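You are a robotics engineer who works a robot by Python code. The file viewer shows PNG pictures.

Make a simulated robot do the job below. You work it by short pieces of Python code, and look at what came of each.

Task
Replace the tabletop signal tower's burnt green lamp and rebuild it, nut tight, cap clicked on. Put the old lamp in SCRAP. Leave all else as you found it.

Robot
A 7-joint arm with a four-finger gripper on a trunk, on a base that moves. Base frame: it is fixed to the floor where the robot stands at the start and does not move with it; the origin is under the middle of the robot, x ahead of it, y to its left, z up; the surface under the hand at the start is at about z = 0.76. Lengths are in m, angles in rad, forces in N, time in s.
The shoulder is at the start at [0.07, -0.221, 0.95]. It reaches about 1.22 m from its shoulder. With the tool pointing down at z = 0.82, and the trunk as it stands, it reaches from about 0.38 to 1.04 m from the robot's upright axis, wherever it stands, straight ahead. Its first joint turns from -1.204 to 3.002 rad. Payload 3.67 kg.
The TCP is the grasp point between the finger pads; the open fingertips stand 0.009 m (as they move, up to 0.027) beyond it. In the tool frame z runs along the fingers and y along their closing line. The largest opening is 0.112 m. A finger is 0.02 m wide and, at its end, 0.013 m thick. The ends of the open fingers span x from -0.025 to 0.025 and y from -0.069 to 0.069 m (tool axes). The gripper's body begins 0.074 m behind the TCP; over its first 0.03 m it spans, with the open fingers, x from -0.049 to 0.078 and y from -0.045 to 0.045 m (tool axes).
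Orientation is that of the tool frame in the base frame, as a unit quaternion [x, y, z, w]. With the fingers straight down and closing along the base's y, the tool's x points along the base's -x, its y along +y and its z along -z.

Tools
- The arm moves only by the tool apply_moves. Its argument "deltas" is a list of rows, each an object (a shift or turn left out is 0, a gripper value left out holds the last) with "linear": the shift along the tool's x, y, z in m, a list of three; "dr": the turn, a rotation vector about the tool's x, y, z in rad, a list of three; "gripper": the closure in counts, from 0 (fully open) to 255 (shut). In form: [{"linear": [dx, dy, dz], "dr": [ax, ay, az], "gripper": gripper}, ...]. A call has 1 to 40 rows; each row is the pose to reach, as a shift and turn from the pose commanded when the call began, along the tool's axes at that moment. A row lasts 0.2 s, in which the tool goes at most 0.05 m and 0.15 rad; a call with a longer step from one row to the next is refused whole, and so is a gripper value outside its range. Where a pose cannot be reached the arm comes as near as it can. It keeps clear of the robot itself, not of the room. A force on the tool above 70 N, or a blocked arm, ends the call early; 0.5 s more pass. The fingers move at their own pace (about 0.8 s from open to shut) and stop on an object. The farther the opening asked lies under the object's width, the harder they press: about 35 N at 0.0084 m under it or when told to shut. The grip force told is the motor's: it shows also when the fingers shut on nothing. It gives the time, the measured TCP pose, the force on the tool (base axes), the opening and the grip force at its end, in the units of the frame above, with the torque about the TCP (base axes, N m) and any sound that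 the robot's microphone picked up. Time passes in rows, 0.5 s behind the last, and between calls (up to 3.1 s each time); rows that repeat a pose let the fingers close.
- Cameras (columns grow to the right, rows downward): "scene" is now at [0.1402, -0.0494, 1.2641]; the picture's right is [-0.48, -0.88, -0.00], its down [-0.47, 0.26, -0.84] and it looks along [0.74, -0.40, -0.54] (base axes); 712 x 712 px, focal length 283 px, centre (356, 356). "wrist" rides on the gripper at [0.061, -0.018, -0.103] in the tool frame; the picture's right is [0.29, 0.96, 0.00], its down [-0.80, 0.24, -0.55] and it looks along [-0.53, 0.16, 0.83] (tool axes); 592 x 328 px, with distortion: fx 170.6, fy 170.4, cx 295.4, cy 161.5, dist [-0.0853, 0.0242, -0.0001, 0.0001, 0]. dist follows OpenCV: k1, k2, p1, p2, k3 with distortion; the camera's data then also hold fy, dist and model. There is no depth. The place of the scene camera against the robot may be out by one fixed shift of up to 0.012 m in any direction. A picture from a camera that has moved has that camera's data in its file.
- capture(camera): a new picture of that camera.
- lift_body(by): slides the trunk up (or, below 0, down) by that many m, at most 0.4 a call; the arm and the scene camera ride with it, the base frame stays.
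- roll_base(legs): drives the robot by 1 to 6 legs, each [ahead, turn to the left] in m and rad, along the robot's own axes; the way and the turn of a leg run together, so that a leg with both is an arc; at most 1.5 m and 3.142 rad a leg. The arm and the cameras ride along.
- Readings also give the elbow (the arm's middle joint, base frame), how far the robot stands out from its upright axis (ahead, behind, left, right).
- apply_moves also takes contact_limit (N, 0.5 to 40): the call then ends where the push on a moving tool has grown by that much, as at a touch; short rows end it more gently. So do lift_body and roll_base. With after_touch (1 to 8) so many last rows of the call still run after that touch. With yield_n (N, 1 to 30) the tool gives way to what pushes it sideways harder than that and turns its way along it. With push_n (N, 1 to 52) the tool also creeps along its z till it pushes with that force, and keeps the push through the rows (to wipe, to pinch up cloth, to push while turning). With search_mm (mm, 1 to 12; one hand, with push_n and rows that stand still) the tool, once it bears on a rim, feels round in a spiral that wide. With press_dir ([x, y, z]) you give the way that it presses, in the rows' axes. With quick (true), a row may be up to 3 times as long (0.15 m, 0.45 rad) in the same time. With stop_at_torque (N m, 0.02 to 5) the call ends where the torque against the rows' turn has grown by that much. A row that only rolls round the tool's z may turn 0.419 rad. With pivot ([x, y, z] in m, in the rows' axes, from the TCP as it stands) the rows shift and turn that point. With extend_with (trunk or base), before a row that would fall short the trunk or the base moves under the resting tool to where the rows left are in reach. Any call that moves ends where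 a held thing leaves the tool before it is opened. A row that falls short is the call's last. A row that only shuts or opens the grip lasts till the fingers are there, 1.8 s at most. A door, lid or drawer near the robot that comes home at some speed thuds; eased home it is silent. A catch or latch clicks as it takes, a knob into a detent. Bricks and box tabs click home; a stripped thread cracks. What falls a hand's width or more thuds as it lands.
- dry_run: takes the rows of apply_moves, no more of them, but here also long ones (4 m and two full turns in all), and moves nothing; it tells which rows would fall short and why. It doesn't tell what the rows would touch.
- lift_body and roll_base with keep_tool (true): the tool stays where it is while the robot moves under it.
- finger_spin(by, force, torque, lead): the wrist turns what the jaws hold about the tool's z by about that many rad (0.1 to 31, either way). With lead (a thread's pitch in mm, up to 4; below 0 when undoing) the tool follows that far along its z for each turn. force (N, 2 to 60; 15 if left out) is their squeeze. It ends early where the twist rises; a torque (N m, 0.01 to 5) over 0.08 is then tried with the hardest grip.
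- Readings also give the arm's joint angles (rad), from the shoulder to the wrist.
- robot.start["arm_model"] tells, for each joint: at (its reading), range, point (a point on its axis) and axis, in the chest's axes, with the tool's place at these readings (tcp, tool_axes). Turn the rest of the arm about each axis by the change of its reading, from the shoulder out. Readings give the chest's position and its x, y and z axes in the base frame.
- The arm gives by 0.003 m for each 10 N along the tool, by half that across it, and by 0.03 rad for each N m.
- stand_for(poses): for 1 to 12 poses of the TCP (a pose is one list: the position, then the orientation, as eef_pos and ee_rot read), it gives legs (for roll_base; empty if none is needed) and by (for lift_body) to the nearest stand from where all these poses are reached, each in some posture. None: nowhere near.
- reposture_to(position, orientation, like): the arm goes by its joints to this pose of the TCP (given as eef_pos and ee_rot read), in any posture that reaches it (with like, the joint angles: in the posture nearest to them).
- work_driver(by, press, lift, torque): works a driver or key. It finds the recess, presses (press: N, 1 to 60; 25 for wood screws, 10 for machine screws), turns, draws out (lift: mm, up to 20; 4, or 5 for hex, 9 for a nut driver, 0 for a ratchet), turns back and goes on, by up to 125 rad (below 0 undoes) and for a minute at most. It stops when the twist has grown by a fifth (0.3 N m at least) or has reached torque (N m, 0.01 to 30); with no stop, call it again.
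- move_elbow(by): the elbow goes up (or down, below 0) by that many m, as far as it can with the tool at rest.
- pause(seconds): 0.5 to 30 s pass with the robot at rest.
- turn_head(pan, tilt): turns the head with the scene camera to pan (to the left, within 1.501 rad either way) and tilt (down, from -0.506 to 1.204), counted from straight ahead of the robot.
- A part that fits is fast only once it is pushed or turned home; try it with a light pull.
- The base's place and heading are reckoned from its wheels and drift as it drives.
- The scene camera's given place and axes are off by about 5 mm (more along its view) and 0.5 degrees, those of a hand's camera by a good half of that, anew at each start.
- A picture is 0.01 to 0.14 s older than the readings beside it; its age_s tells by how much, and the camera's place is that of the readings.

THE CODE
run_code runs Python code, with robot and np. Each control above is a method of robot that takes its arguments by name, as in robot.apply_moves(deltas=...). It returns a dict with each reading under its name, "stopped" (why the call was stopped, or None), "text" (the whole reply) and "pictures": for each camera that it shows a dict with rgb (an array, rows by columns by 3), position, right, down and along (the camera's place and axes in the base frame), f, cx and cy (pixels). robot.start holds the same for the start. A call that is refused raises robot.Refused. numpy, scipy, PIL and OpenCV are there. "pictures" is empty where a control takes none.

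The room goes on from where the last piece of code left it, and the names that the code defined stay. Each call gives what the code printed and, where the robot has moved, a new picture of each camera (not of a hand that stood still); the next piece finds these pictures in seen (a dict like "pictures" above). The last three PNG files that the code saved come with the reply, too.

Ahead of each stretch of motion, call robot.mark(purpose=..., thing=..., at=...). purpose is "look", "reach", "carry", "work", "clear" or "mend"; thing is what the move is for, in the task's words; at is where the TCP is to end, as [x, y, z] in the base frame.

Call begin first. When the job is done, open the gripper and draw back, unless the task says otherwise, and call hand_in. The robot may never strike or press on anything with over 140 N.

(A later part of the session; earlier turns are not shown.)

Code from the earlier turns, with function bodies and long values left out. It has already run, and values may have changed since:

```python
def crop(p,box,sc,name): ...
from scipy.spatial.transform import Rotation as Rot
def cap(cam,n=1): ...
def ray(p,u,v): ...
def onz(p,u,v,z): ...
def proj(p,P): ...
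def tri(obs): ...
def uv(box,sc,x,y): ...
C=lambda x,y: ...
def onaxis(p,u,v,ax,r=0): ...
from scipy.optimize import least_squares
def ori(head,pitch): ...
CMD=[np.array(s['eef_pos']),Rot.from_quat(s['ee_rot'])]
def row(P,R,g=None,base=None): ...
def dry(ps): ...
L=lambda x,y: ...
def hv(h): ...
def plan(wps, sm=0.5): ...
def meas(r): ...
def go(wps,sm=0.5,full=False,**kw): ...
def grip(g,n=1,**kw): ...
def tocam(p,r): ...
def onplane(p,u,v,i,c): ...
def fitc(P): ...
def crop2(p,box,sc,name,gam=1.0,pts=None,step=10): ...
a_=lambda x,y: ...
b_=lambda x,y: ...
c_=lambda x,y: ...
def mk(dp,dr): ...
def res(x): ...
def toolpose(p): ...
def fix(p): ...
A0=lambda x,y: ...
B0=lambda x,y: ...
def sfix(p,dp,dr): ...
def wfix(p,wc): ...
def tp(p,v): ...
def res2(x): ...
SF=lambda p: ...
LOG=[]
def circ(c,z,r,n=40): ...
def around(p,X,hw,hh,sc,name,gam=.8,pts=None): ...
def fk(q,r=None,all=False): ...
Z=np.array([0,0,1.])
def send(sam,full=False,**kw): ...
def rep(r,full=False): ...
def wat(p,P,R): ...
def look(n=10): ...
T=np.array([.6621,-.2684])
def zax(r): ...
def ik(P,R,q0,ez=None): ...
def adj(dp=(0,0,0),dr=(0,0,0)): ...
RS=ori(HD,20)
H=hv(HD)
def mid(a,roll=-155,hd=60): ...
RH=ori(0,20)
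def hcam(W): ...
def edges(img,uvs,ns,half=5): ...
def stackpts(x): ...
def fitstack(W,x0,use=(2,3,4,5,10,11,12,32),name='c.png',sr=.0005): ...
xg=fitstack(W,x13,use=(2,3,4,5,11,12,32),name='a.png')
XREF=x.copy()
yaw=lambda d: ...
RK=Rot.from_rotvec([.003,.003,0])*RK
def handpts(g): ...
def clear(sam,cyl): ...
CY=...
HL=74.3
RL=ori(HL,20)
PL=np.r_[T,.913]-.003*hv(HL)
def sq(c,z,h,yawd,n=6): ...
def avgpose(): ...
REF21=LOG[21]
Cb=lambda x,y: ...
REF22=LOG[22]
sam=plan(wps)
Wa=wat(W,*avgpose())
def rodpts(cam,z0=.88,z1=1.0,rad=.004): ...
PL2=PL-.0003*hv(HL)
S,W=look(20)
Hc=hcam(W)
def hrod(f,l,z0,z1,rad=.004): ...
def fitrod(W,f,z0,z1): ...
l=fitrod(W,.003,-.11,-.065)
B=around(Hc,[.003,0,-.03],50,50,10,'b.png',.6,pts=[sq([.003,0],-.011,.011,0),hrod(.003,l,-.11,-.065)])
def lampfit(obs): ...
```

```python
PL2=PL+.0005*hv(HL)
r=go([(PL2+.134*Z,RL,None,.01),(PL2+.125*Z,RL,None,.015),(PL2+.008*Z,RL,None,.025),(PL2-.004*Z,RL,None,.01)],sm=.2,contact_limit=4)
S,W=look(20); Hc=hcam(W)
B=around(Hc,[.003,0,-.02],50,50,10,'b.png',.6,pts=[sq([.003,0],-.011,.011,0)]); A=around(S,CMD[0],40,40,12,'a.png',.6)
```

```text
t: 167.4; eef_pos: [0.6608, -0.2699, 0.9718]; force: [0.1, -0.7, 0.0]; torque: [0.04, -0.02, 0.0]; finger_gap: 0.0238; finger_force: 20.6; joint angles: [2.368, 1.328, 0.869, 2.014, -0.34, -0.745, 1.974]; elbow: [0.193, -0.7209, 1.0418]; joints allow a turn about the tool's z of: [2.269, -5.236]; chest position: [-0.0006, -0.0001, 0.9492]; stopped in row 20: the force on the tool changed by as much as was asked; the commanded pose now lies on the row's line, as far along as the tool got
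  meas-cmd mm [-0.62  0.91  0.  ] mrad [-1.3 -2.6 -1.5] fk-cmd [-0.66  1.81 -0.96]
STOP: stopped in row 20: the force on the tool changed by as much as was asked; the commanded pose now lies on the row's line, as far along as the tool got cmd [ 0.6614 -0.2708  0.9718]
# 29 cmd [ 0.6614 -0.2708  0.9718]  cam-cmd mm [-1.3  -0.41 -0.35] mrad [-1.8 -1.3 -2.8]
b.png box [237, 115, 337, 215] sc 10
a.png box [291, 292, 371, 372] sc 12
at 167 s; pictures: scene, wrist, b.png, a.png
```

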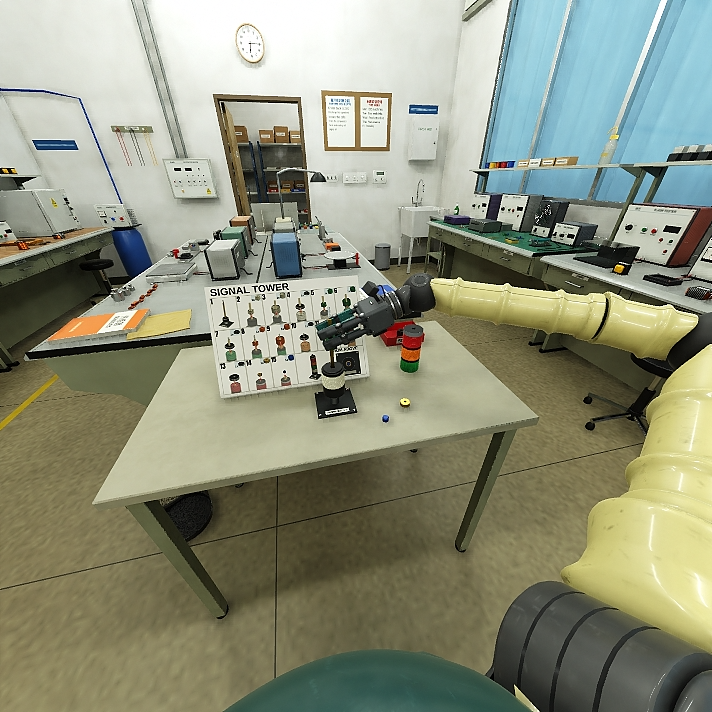

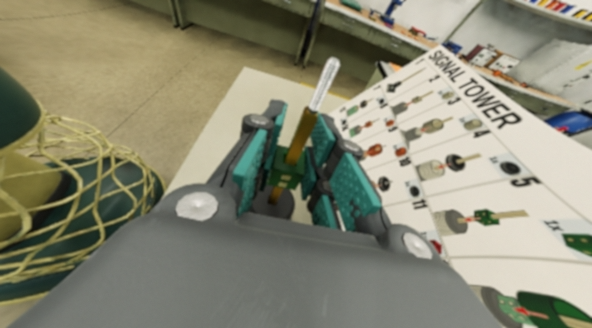

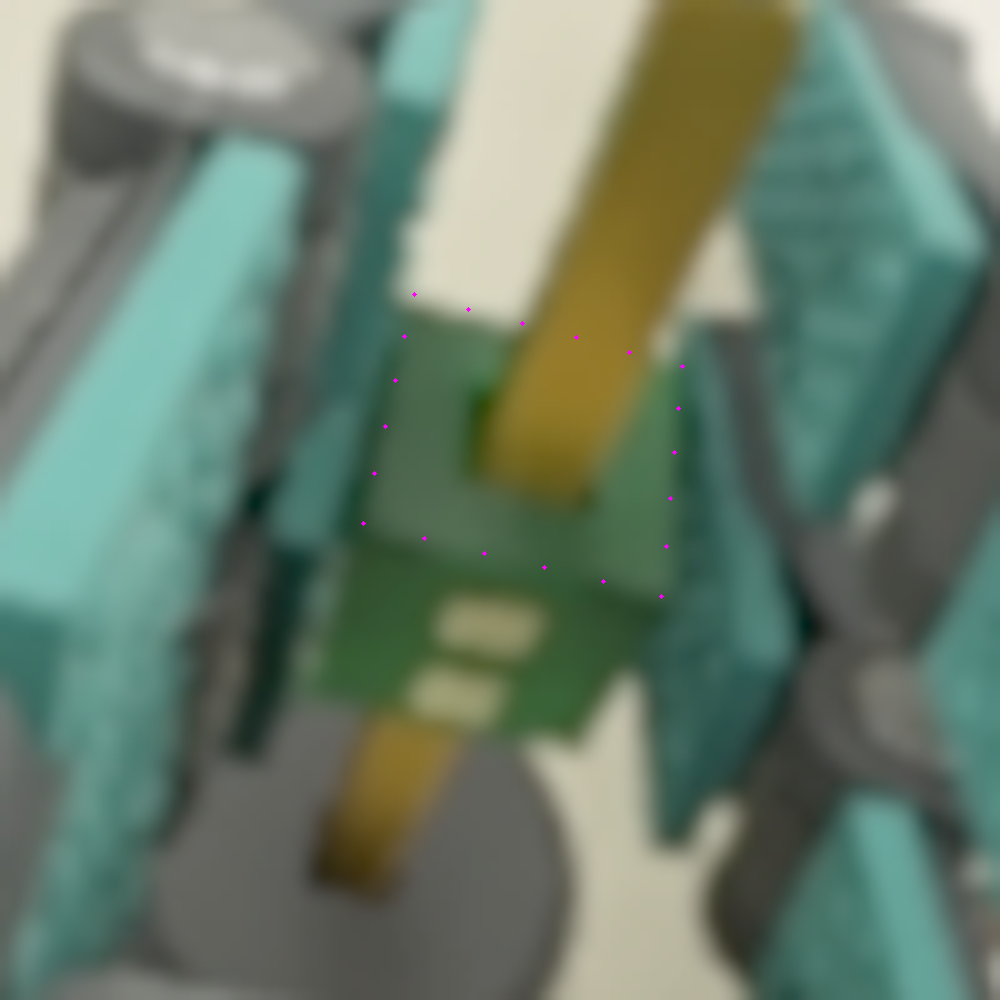

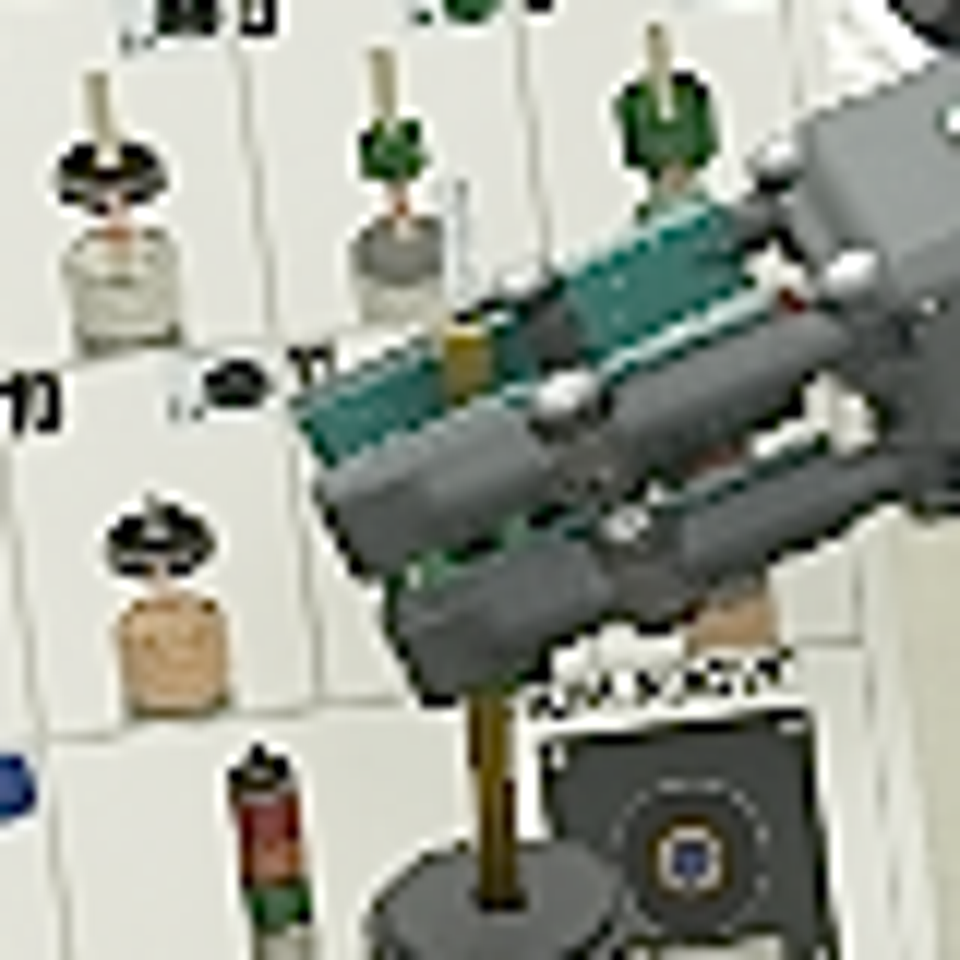

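```python
fitrod(W,.0025,.0,.025)
PL2=PL+RL.apply([0,.0005,0])
r=go([(np.r_[PL2[:2],.968],RL,None,.015),(PL2+.008*Z,RL,None,.025),(PL2-.004*Z,RL,None,.01)],sm=.2,contact_limit=5)
S,W=look(20); Hc=hcam(W)
B=around(Hc,[.003,0,-.02],50,50,10,'b.png',.6,pts=[sq([.003,0],-.011,.011,0)]); A=around(S,CMD[0],40,40,12,'a.png',.6); crop2(LOG[29][1],(295,50,355,125),14,'c.png')
```

```text
rod left mm -0.59 [-0.01  0.1   0.2  -0.04 -0.14 -0.07 -0.13 -0.16 -0.19] width err 0.91
t: 171.2; eef_pos: [0.6606, -0.2707, 0.9149]; force: [-0.7, 2.5, 2.6]; torque: [0.11, -0.03, 0.0]; finger_gap: 0.0238; finger_force: 20.9; joint angles: [2.297, 1.34, 0.836, 2.028, -0.316, -0.703, 1.861]; elbow: [0.1966, -0.719, 1.0283]; joints allow a turn about the tool's z of: [2.443, -5.061]; chest position: [-0.0007, 0.0003, 0.9491]; stopped in row 16: the force on the tool changed by as much as was asked; the commanded pose now lies on the row's line, as far along as the tool got
  meas-cmd mm [-1.17  0.72  0.  ] mrad [-0.4 -1.9 -2.8] fk-cmd [-0.98  1.09 -0.34]
STOP: stopped in row 16: the force on the tool changed by as much as was asked; the commanded pose now lies on the row's line, as far along as the tool got cmd [ 0.6618 -0.2714  0.9149]
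# 30 cmd [ 0.6618 -0.2714  0.9149]  cam-cmd mm [ 0.67  0.56 -0.2 ] mrad [-0.2 -2.4 -0.1]
b.png box [237, 115, 337, 215] sc 10
a.png box [292, 313, 372, 393] sc 12
at 171 s; pictures: scene, wrist, b.png, a.png, c.png
```

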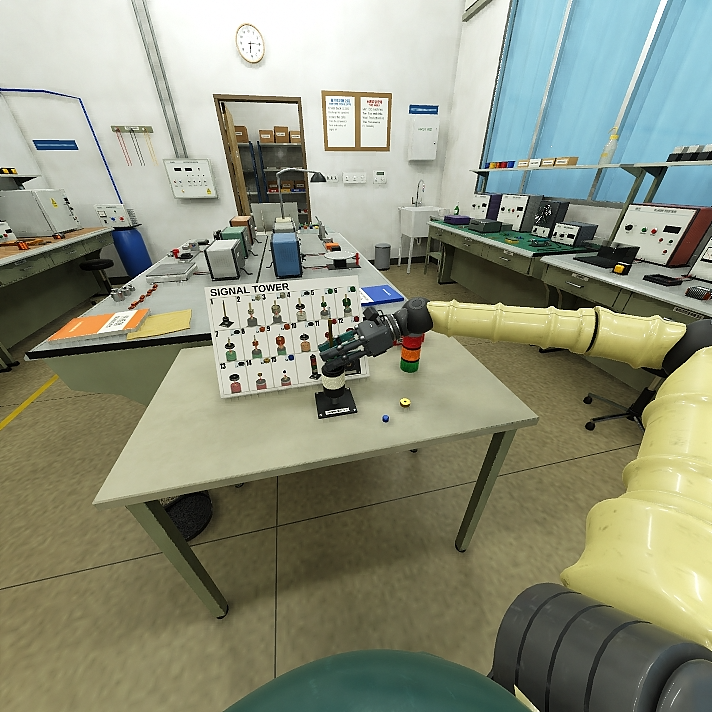

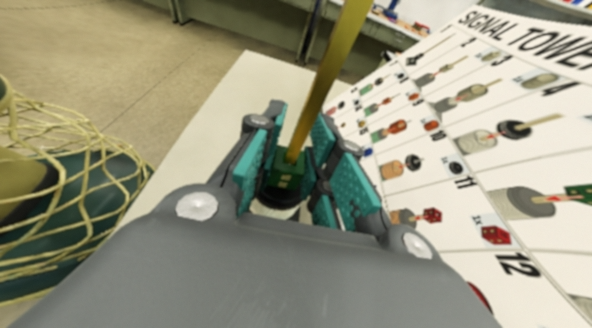

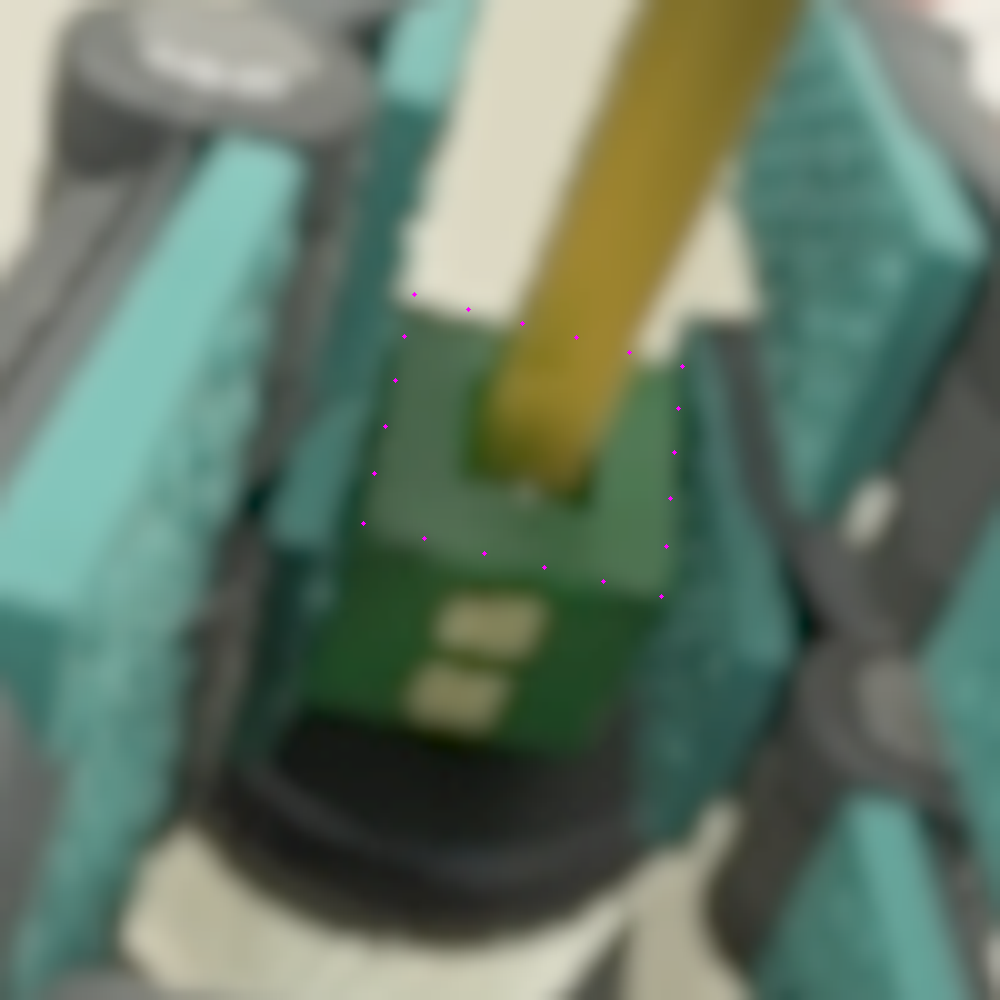

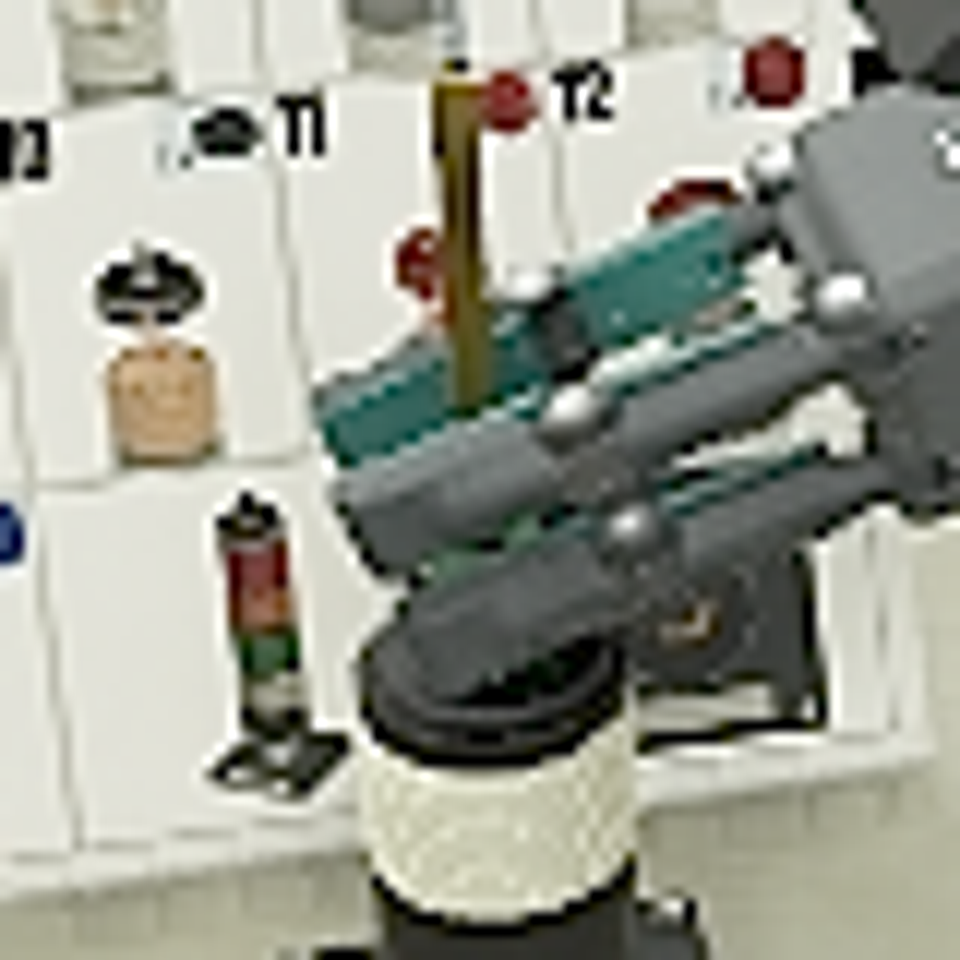

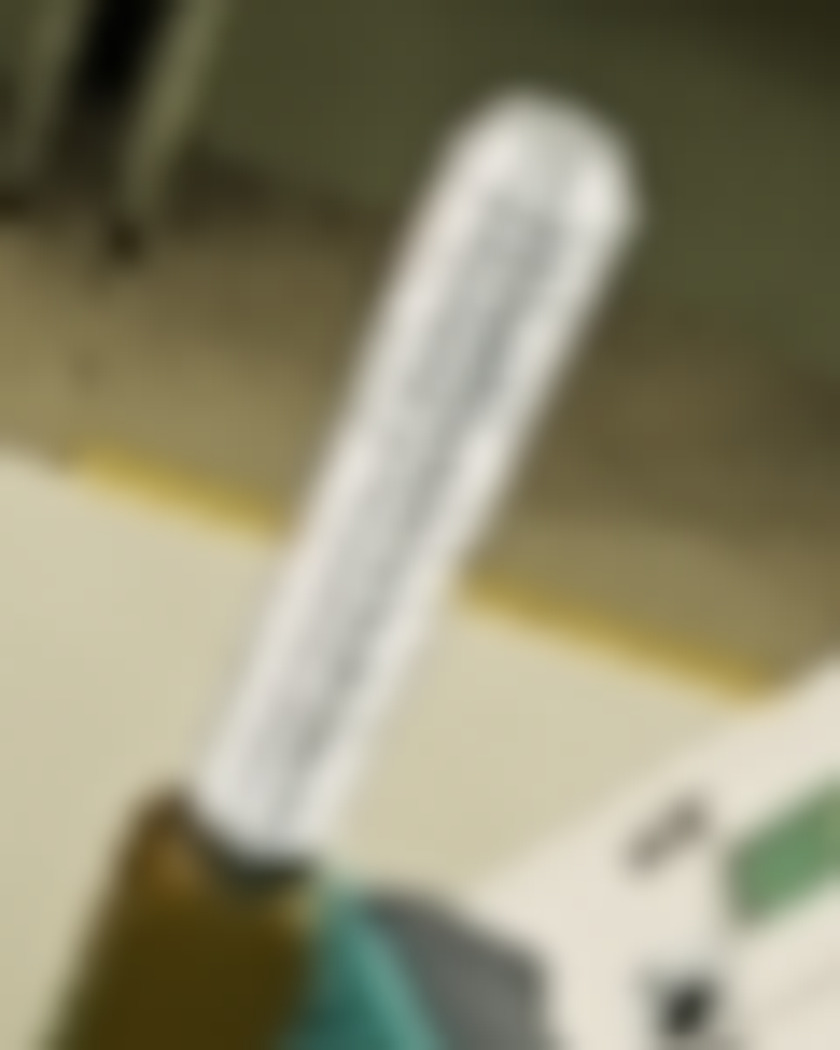

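```python
robot.mark(purpose='clear',thing='new green lamp',at=(PL-.06*hv(HL)).tolist())
r=send([(CMD[0],CMD[1],g) for g in (195,160)])
S,W=look(20); Wa=wat(W,*avgpose())
B=around(Wa,[*T,.895],50,50,10,'a.png',.6,pts=[sq(T,.903,.011,HL)])
PK2=np.array([.6946,-.5462,.803]); RK2=RK
wps=[(PL-.055*hv(HL)+.008*Z,RL,160,.09),([.615,-.40,.92],ori(66,20),150,.18),([.565,-.53,.905],ori(47,20),120,.18),(PK2-.09*hv(40)+.04*Z,RK2,75,.16),(PK2-.05*hv(40)+.015*Z,RK2,75,.1),(PK2-.012*hv(40)+.001*Z,RK2,75,.06),(PK2,RK2,90,.03)]
sam=plan(wps); c=clear(sam,{k:CY[k] for k in('stack','rod')})
d=robot.dry_run(deltas=[row(P,R) for P,R,_,_ in wps]); print(d['text'])
if 'every row' in d['text']:
    robot.mark(purpose='reach',thing='green lens with the tiers above it',at=PK2.tolist())
    r=send(sam)
    S,W=look(20); x=fitstack(W,xg,use=(2,3,4,5,11,12,32),name='c.png')
    A=around(S,[*T,.89],20,20,24,'b.png',.6)
```

```text
t: 172.0; eef_pos: [0.6606, -0.2709, 0.9148]; force: [0.3, 0.1, 0.1]; mean force: [0.39, 0.63, 0.54]; torque: [0.03, 0.01, -0.03]; finger_gap: 0.0415; finger_force: 0.0; joint angles: [2.295, 1.34, 0.838, 2.028, -0.312, -0.703, 1.859]; elbow: [0.1957, -0.7216, 1.0258]; joints allow a turn about the tool's z of: [2.443, -5.061]; chest position: [-0.0006, 0.0001, 0.9492]
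  meas-cmd mm [-1.17  0.52 -0.1 ] mrad [ 1.9 -2.2 -2.6] fk-cmd [-1.03  1.18  0.11]
# 31 cmd [ 0.6618 -0.2714  0.9149]  cam-cmd mm [-0.85 -1.27 -0.29] mrad [ 4.1 -2.8 -0.7]
a.png box [238, 114, 338, 214] sc 10
stack [79 77 74 65 57 59 63 63 64 54 46 35 33 36 37 28 18 13 11 11 10  9  7  7]
rod [ 15  15  16  23  44  74 107 139 170 200 223 239 251 261 263 256 245 237
 230 223 219 216 216 215]
every row is in reach
t: 177.4; eef_pos: [0.6945, -0.5475, 0.8036]; force: [0.4, 0.1, 1.0]; torque: [-0.02, 0.02, -0.02]; finger_gap: 0.0724; finger_force: 0.1; joint angles: [2.407, 1.714, 0.695, 1.869, -0.768, -0.586, 2.138]; elbow: [0.0569, -0.7382, 0.8932]; joints allow a turn about the tool's z of: [0.873, -5.411]; chest position: [0.0002, -0.0044, 0.9495]
  meas-cmd mm [-0.1 -1.3  0.6] mrad [-2.5 -0.2 -6.4] fk-cmd [-0.37 -2.21  1.64]
# 32 cmd [ 0.6946 -0.5462  0.803 ]  cam-cmd mm [-0.96 -2.35  1.33] mrad [-4.5  0.7 -9.6]
stack in hand mm [ 7.32  1.91 -2.94] tilt mrad [ -7.4 -28.2] r 27.23 n 63 {2: 0.02, 3: 0.45, 4: -0.09, 5: -0.04, 11: 0.08, 12: 0.24, 32: -0.08}
b.png box [310, 342, 350, 382] sc 24
at 177 s; pictures: scene, wrist, a.png, c.png, b.png
```

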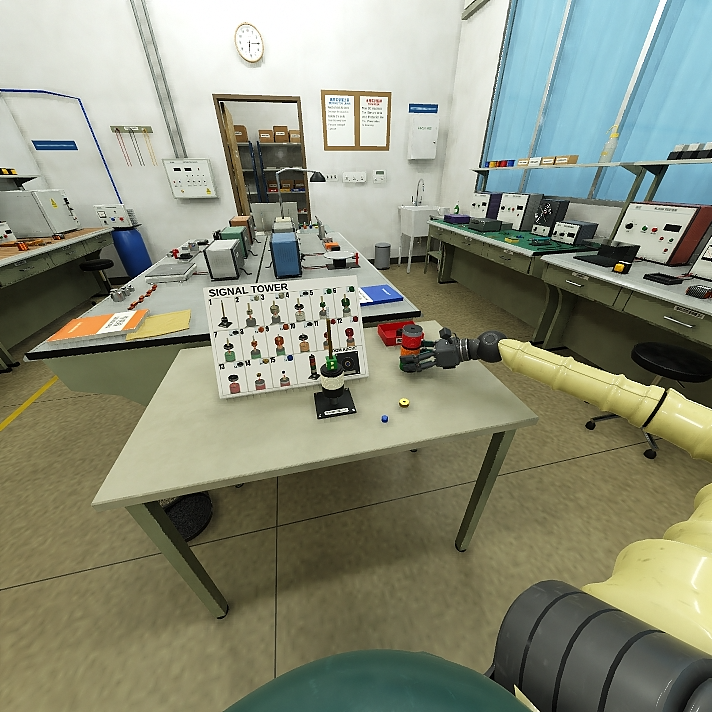

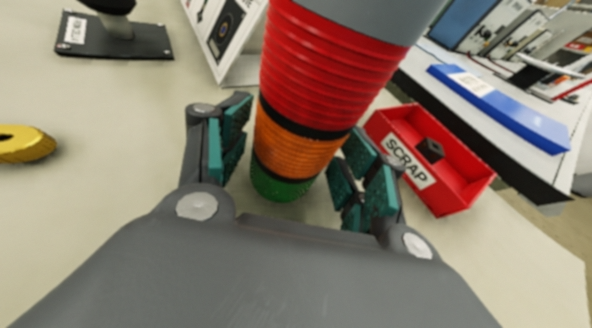

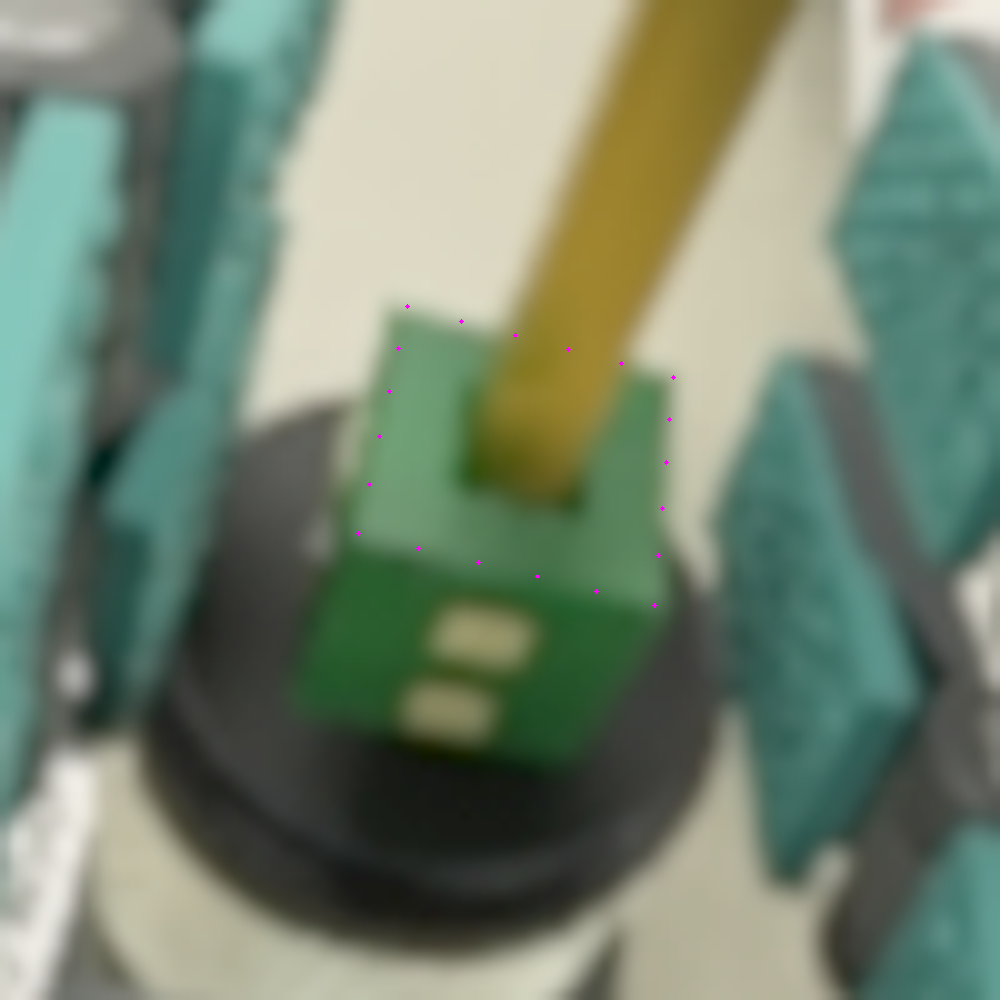

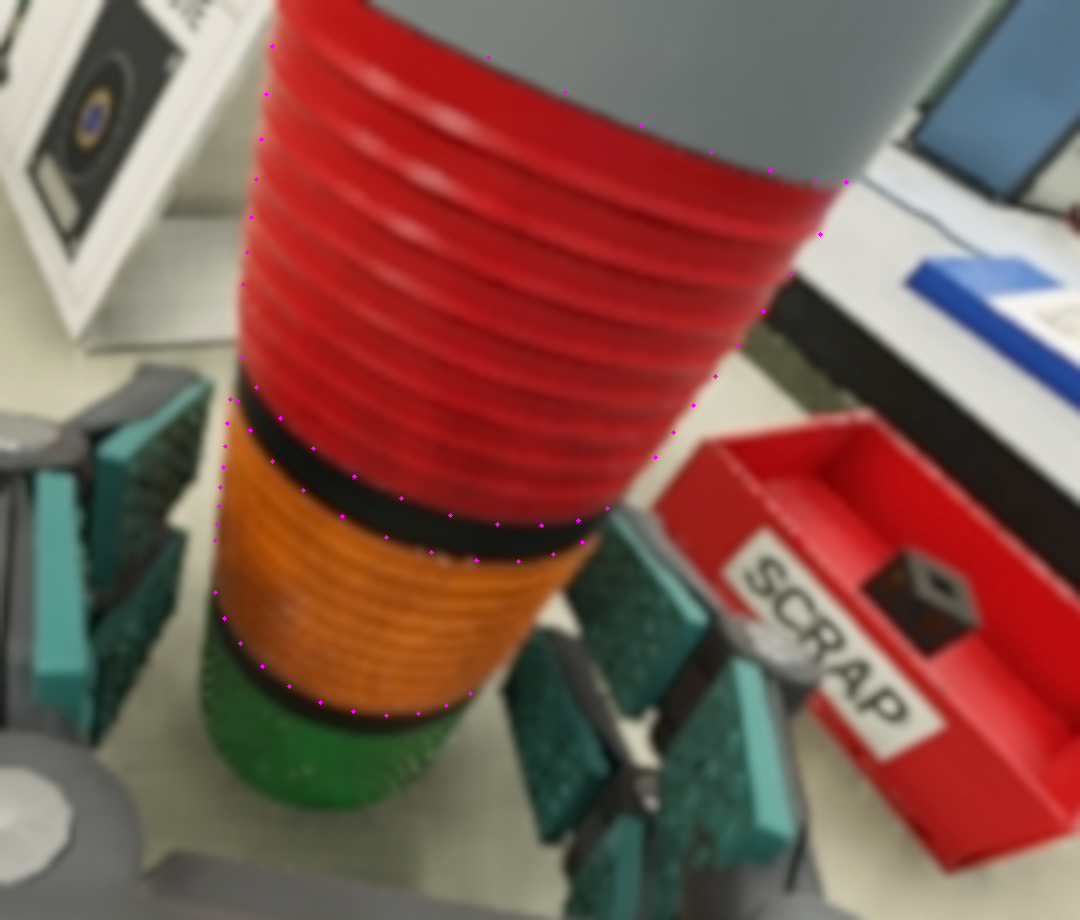

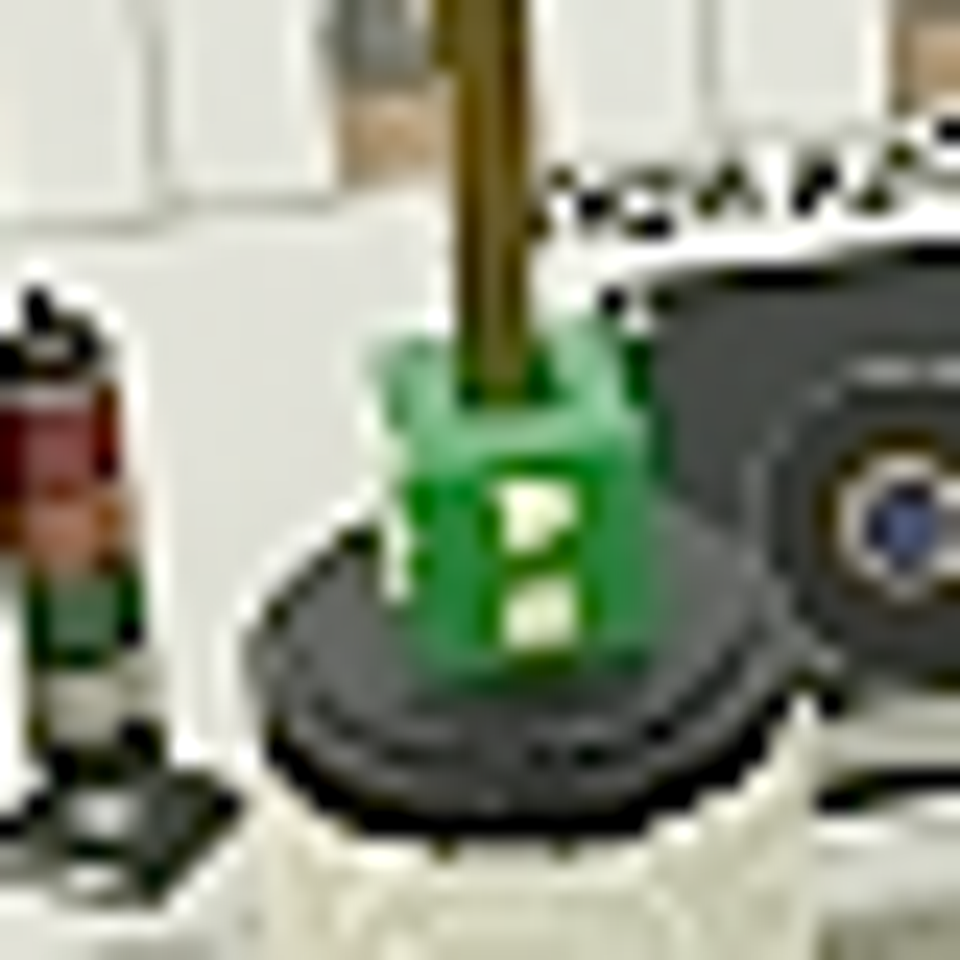

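```python
H4=hv(40); L4=np.cross(Z,H4)
P=PK2+.0007*H4+.001*L4-.0008*Z; R=Rot.from_rotvec(-.005*H4-.003*L4)*RK2
r=send([(P,R,105),(P,R,112)])
S,W=look(20); x=fitstack(W,xg,use=(2,3,4,5,11,12,32),name=None)
P=P+np.clip(x[1]-.0004,-.001,.001)*L4
if abs(x[1]-.0004)<.0012:
    r=send([(P,R,g) for g in (121,130,144,144,144)])
    S,W=look(20); x=fitstack(W,xg,use=(2,3,4,5,11,12,32),name='c.png')
    print('ref',XREF*1000)
```

```text
t: 177.8; eef_pos: [0.6948, -0.547, 0.8032]; force: [0.4, -0.2, -0.6]; torque: [0.02, 0.0, -0.01]; finger_gap: 0.0623; finger_force: 0.0; joint angles: [2.412, 1.712, 0.684, 1.868, -0.754, -0.586, 2.114]; elbow: [0.0567, -0.7402, 0.8935]; joints allow a turn about the tool's z of: [0.873, -5.411]; chest position: [0.0003, -0.0039, 0.9495]
  meas-cmd mm [ 0.31 -2.02  1.  ] mrad [-6.2 -0.9  0.9] fk-cmd [-0.22 -1.13  0.47]
# 33 cmd [ 0.6945 -0.545   0.8022]  cam-cmd mm [-0.15 -2.02  2.11] mrad [-6.3 -2.5 -1.2]
stack in hand mm [ 5.51  0.87 -2.72] tilt mrad [ -1.3 -27.7] r 27.1 n 58 {2: -0.07, 3: 0.38, 4: -0.04, 5: -0.18, 11: 0.03, 12: 0.09, 32: -0.03}
t: 179.2; eef_pos: [0.6935, -0.5455, 0.8043]; force: [0.2, -0.1, 0.9]; mean force: [0.59, -0.3, 1.43]; torque: [0.0, 0.01, 0.01]; finger_gap: 0.0547; finger_force: 20.5; joint angles: [2.41, 1.717, 0.688, 1.869, -0.759, -0.583, 2.119]; elbow: [0.0565, -0.7383, 0.8925]; joints allow a turn about the tool's z of: [0.873, -5.411]; chest position: [0.0008, -0.001, 0.9484]
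  meas-cmd mm [-0.69 -0.88  2.1 ] mrad [-2.4 -1.2 -4.1] fk-cmd [ 0.   -0.93  0.96]
# 34 cmd [ 0.6942 -0.5446  0.8022]  cam-cmd mm [-0.72 -0.26  1.84] mrad [-4.9 -2.2 -5.5]
stack in hand mm [ 6.58  0.35 -2.69] tilt mrad [ -4.  -17.7] r 27.76 n 64 {2: -0.05, 3: 0.25, 4: 0.02, 5: -0.0, 11: -0.13, 12: 0.1, 32: -0.02}
ref [  6.7496   0.3974  -1.2355  -5.0097 -21.7533  27.8385]
at 179 s; pictures: scene, wrist, c.png
```

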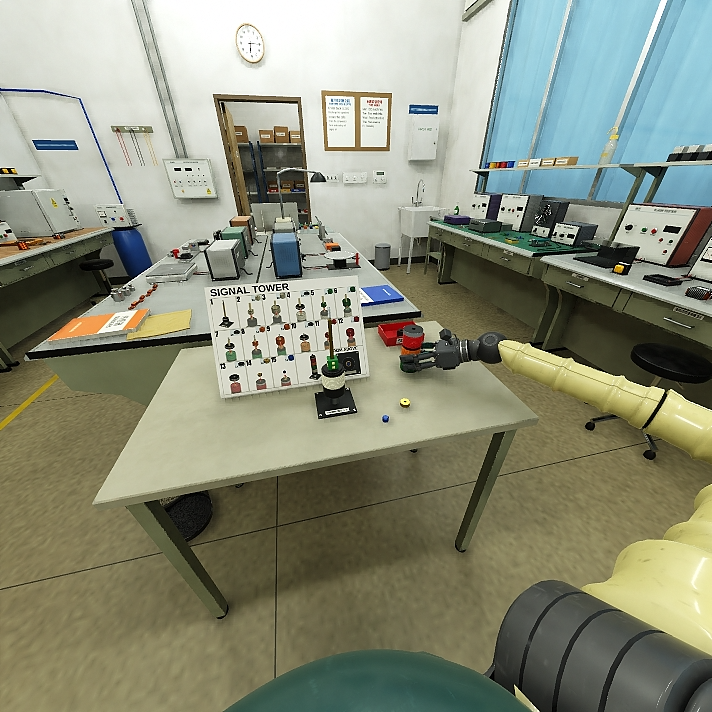

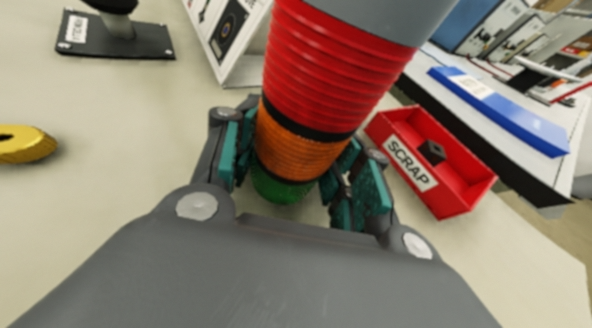

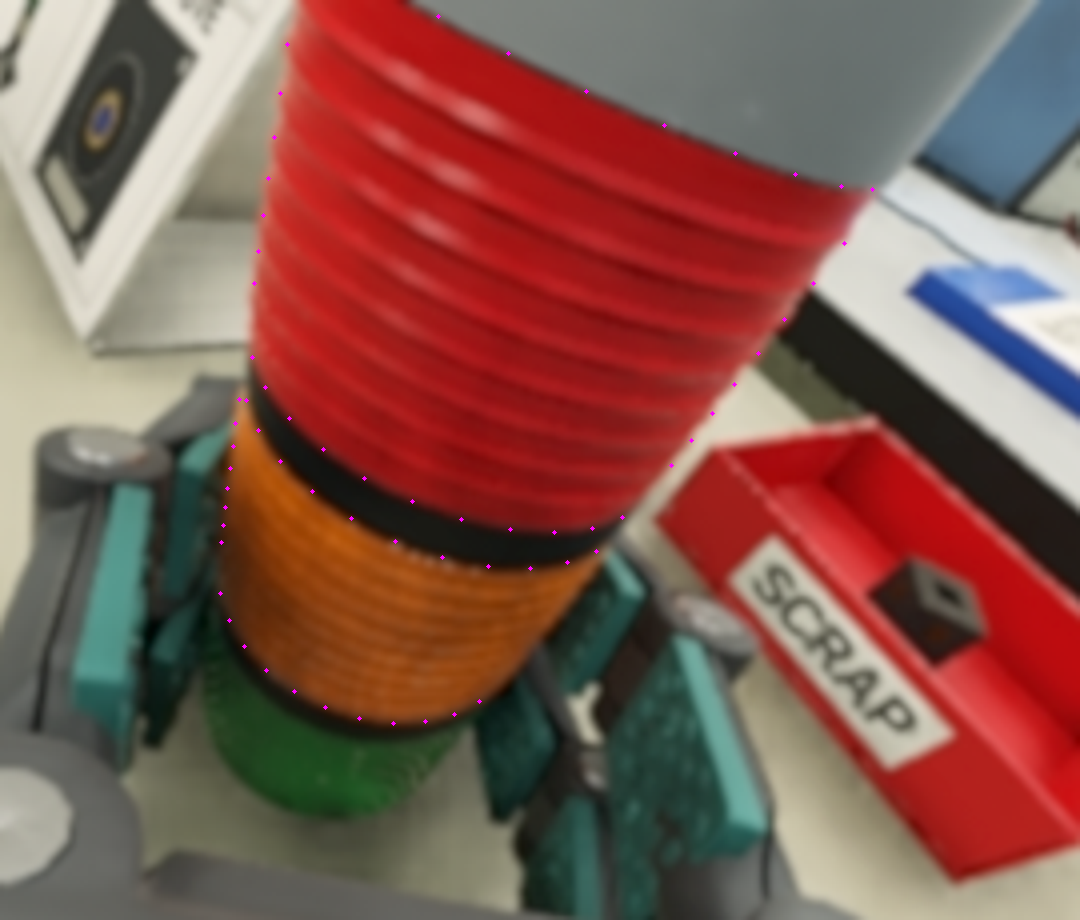

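```python
PG2=np.array([.6589,-.2738,.9175]); RG2=Rot.from_rotvec(.003*H)*RS
P0,R0=CMD
wps=[(P0+.015*Z,R0,None,.04),(np.r_[P0[:2],1.03],R0,None,.13),([.67,-.37,1.11],yaw(-6)*RG2,None,.13),(PG2+.192*Z,RG2,None,.1),(PG2+.17*Z,RG2,None,.05),(PG2+.137*Z,RG2,None,.04)]
sam=plan(wps,.7); print(len(sam)); print([(round(float(P[2]-PG2[2]),3),round(float(np.linalg.norm(P[:2]-PG2[:2])),3)) for P,_,_ in sam[-16:]])
d=robot.dry_run(deltas=[row(P,R) for P,R,_,_ in wps]+[row(PG2,RG2)]); print(d['text'])
if 'every row' in d['text'] and len(sam)<=40:
    robot.mark(purpose='carry',thing='green lens with the tiers above it',at=PG2.tolist())
    r=send(sam)
    S,W=look(20); x=fitstack(W,x,use=(2,3,4,5,11,12,32),name='c.png')
    A=around(S,[*T,1.0],75,75,7,'b.png',pts=[[np.r_[T,z] for z in np.arange(.9,1.16,.01)]])
    Pa,Ra=avgpose(); print('stack axis - T, mm',(Pa+(Ra*RH.inv()).apply(x[:3]))[:2]*1000-T*1000)
    for i in (14,15,16):
        Pm,Rm=meas(LOG[i][4]);Pc,Rc=toolpose(LOG[i][1]); print(i,((Pm+Pc)/2+(Rm*RH.inv()).apply(XREF[:3]))[:2]*1000-T*1000)
```

```text
33
[(0.175, 0.135), (0.184, 0.113), (0.189, 0.091), (0.192, 0.071), (0.192, 0.051), (0.192, 0.032), (0.19, 0.016), (0.186, 0.006), (0.179, 0.001), (0.171, 0.0), (0.162, 0.0), (0.155, 0.0), (0.147, 0.0), (0.142, 0.0), (0.138, 0.0), (0.137, 0.0)]
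every row is in reach
t: 186.2; eef_pos: [0.6589, -0.2738, 1.0533]; force: [-0.5, 0.3, -2.0]; torque: [0.0, -0.03, -0.02]; finger_gap: 0.0547; finger_force: 20.4; joint angles: [2.461, 1.377, 0.981, 2.093, -0.702, -0.623, 2.522]; elbow: [0.1642, -0.726, 1.0381]; joints allow a turn about the tool's z of: [0.873, -5.585]; chest position: [0.0011, -0.0009, 0.9483]
  meas-cmd mm [ 0.  -0.  -1.2] mrad [ 3.  -1.6 -6.1] fk-cmd [ 0.22  0.78 -1.09]
# 35 cmd [ 0.6589 -0.2738  1.0545]  cam-cmd mm [ 0.21 -0.69 -0.36] mrad [ 3.7 -2.9 -4.6]
stack in hand mm [ 6.8   0.44 -2.49] tilt mrad [ -4.3 -22.6] r 27.83 n 64 {2: -0.04, 3: 0.28, 4: -0.11, 5: 0.04, 11: -0.15, 12: -0.06, 32: -0.26}
b.png box [254, 246, 404, 396] sc 7
stack axis - T, mm [-0.0497  0.3569]
14 [0.9965 1.3807]
15 [0.2254 2.1807]
16 [-1.3059  0.8627]
at 186 s; pictures: scene, wrist, c.png, b.png
```

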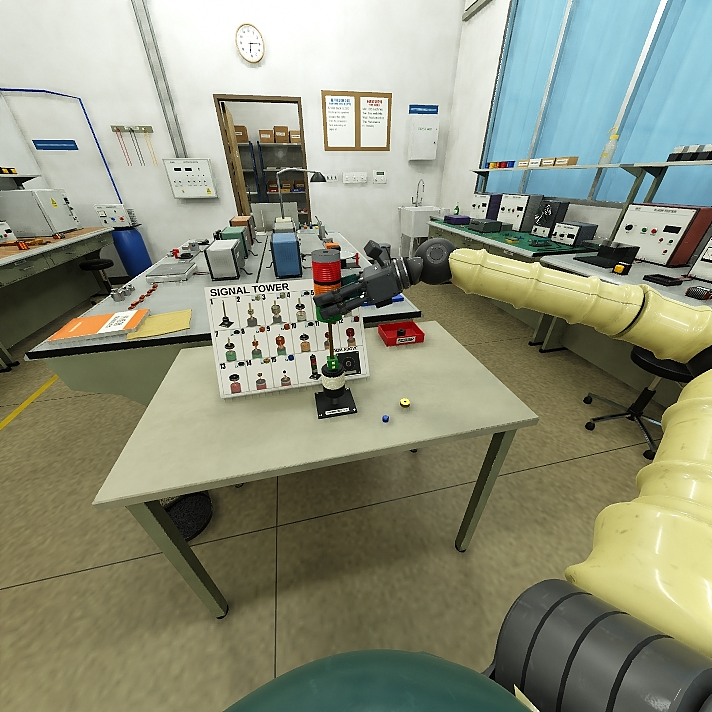

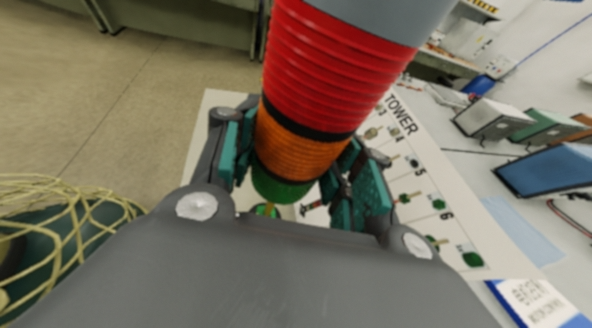

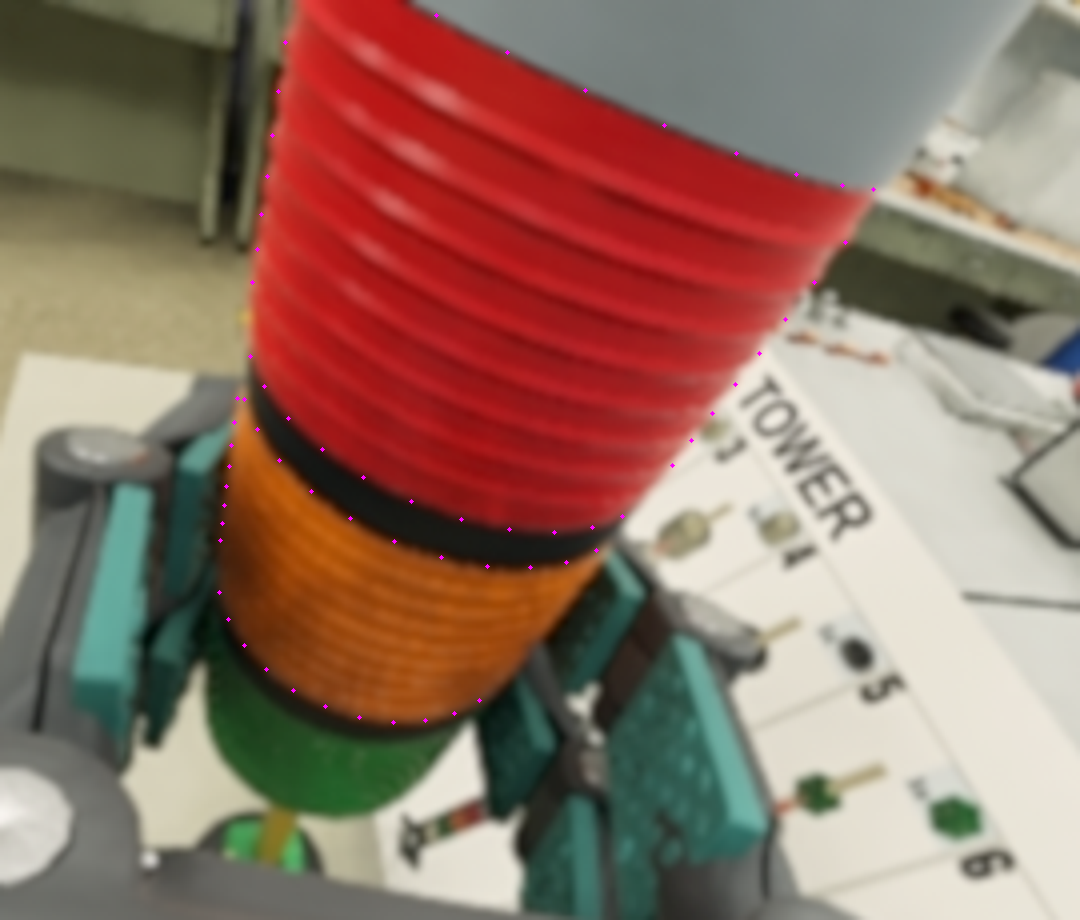

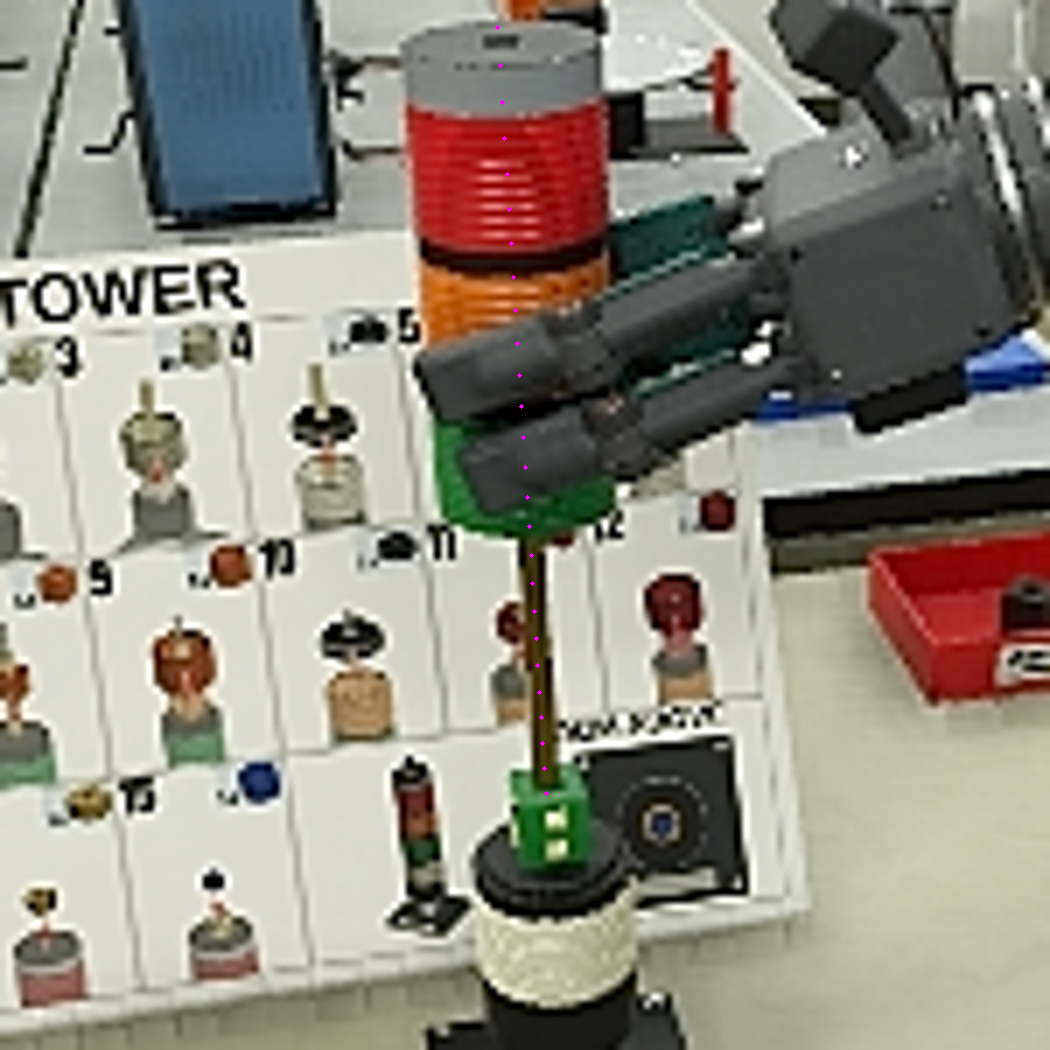

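```python
PG2=PG2+np.array([-.0002,.0005,0])
r=go([(PG2+.131*Z,RG2,None,.015),(PG2+.105*Z,RG2,None,.015)],sm=.2,contact_limit=3)
S,W=look(20); x=fitstack(W,x,use=(2,3,4,5,11,12,32),name='c.png')
A=around(S,[*T,1.04],50,50,10,'b.png')
```

```text
t: 189.1; eef_pos: [0.6577, -0.272, 1.0217]; force: [0.8, 0.1, -2.2]; torque: [-0.03, -0.02, 0.0]; finger_gap: 0.0547; finger_force: 20.8; joint angles: [2.433, 1.393, 0.951, 2.115, -0.709, -0.586, 2.482]; elbow: [0.1633, -0.7285, 1.0263]; joints allow a turn about the tool's z of: [1.047, -5.585]; chest position: [0.0009, -0.001, 0.9483]
  meas-cmd mm [-1.   1.3 -0.8] mrad [ 3.9 -3.  -6.7] fk-cmd [ 0.91  0.19 -1.4 ]
# 36 cmd [ 0.6587 -0.2733  1.0225]  cam-cmd mm [ 0.26 -0.23  0.03] mrad [ 3.2 -1.5 -4.3]
stack in hand mm [ 6.83  0.49 -2.6 ] tilt mrad [ -3.5 -20.5] r 27.86 n 64 {2: -0.09, 3: 0.31, 4: -0.06, 5: 0.08, 11: -0.1, 12: -0.08, 32: -0.29}
b.png box [278, 254, 378, 354] sc 10
at 189 s; pictures: scene, wrist, c.png, b.png
```

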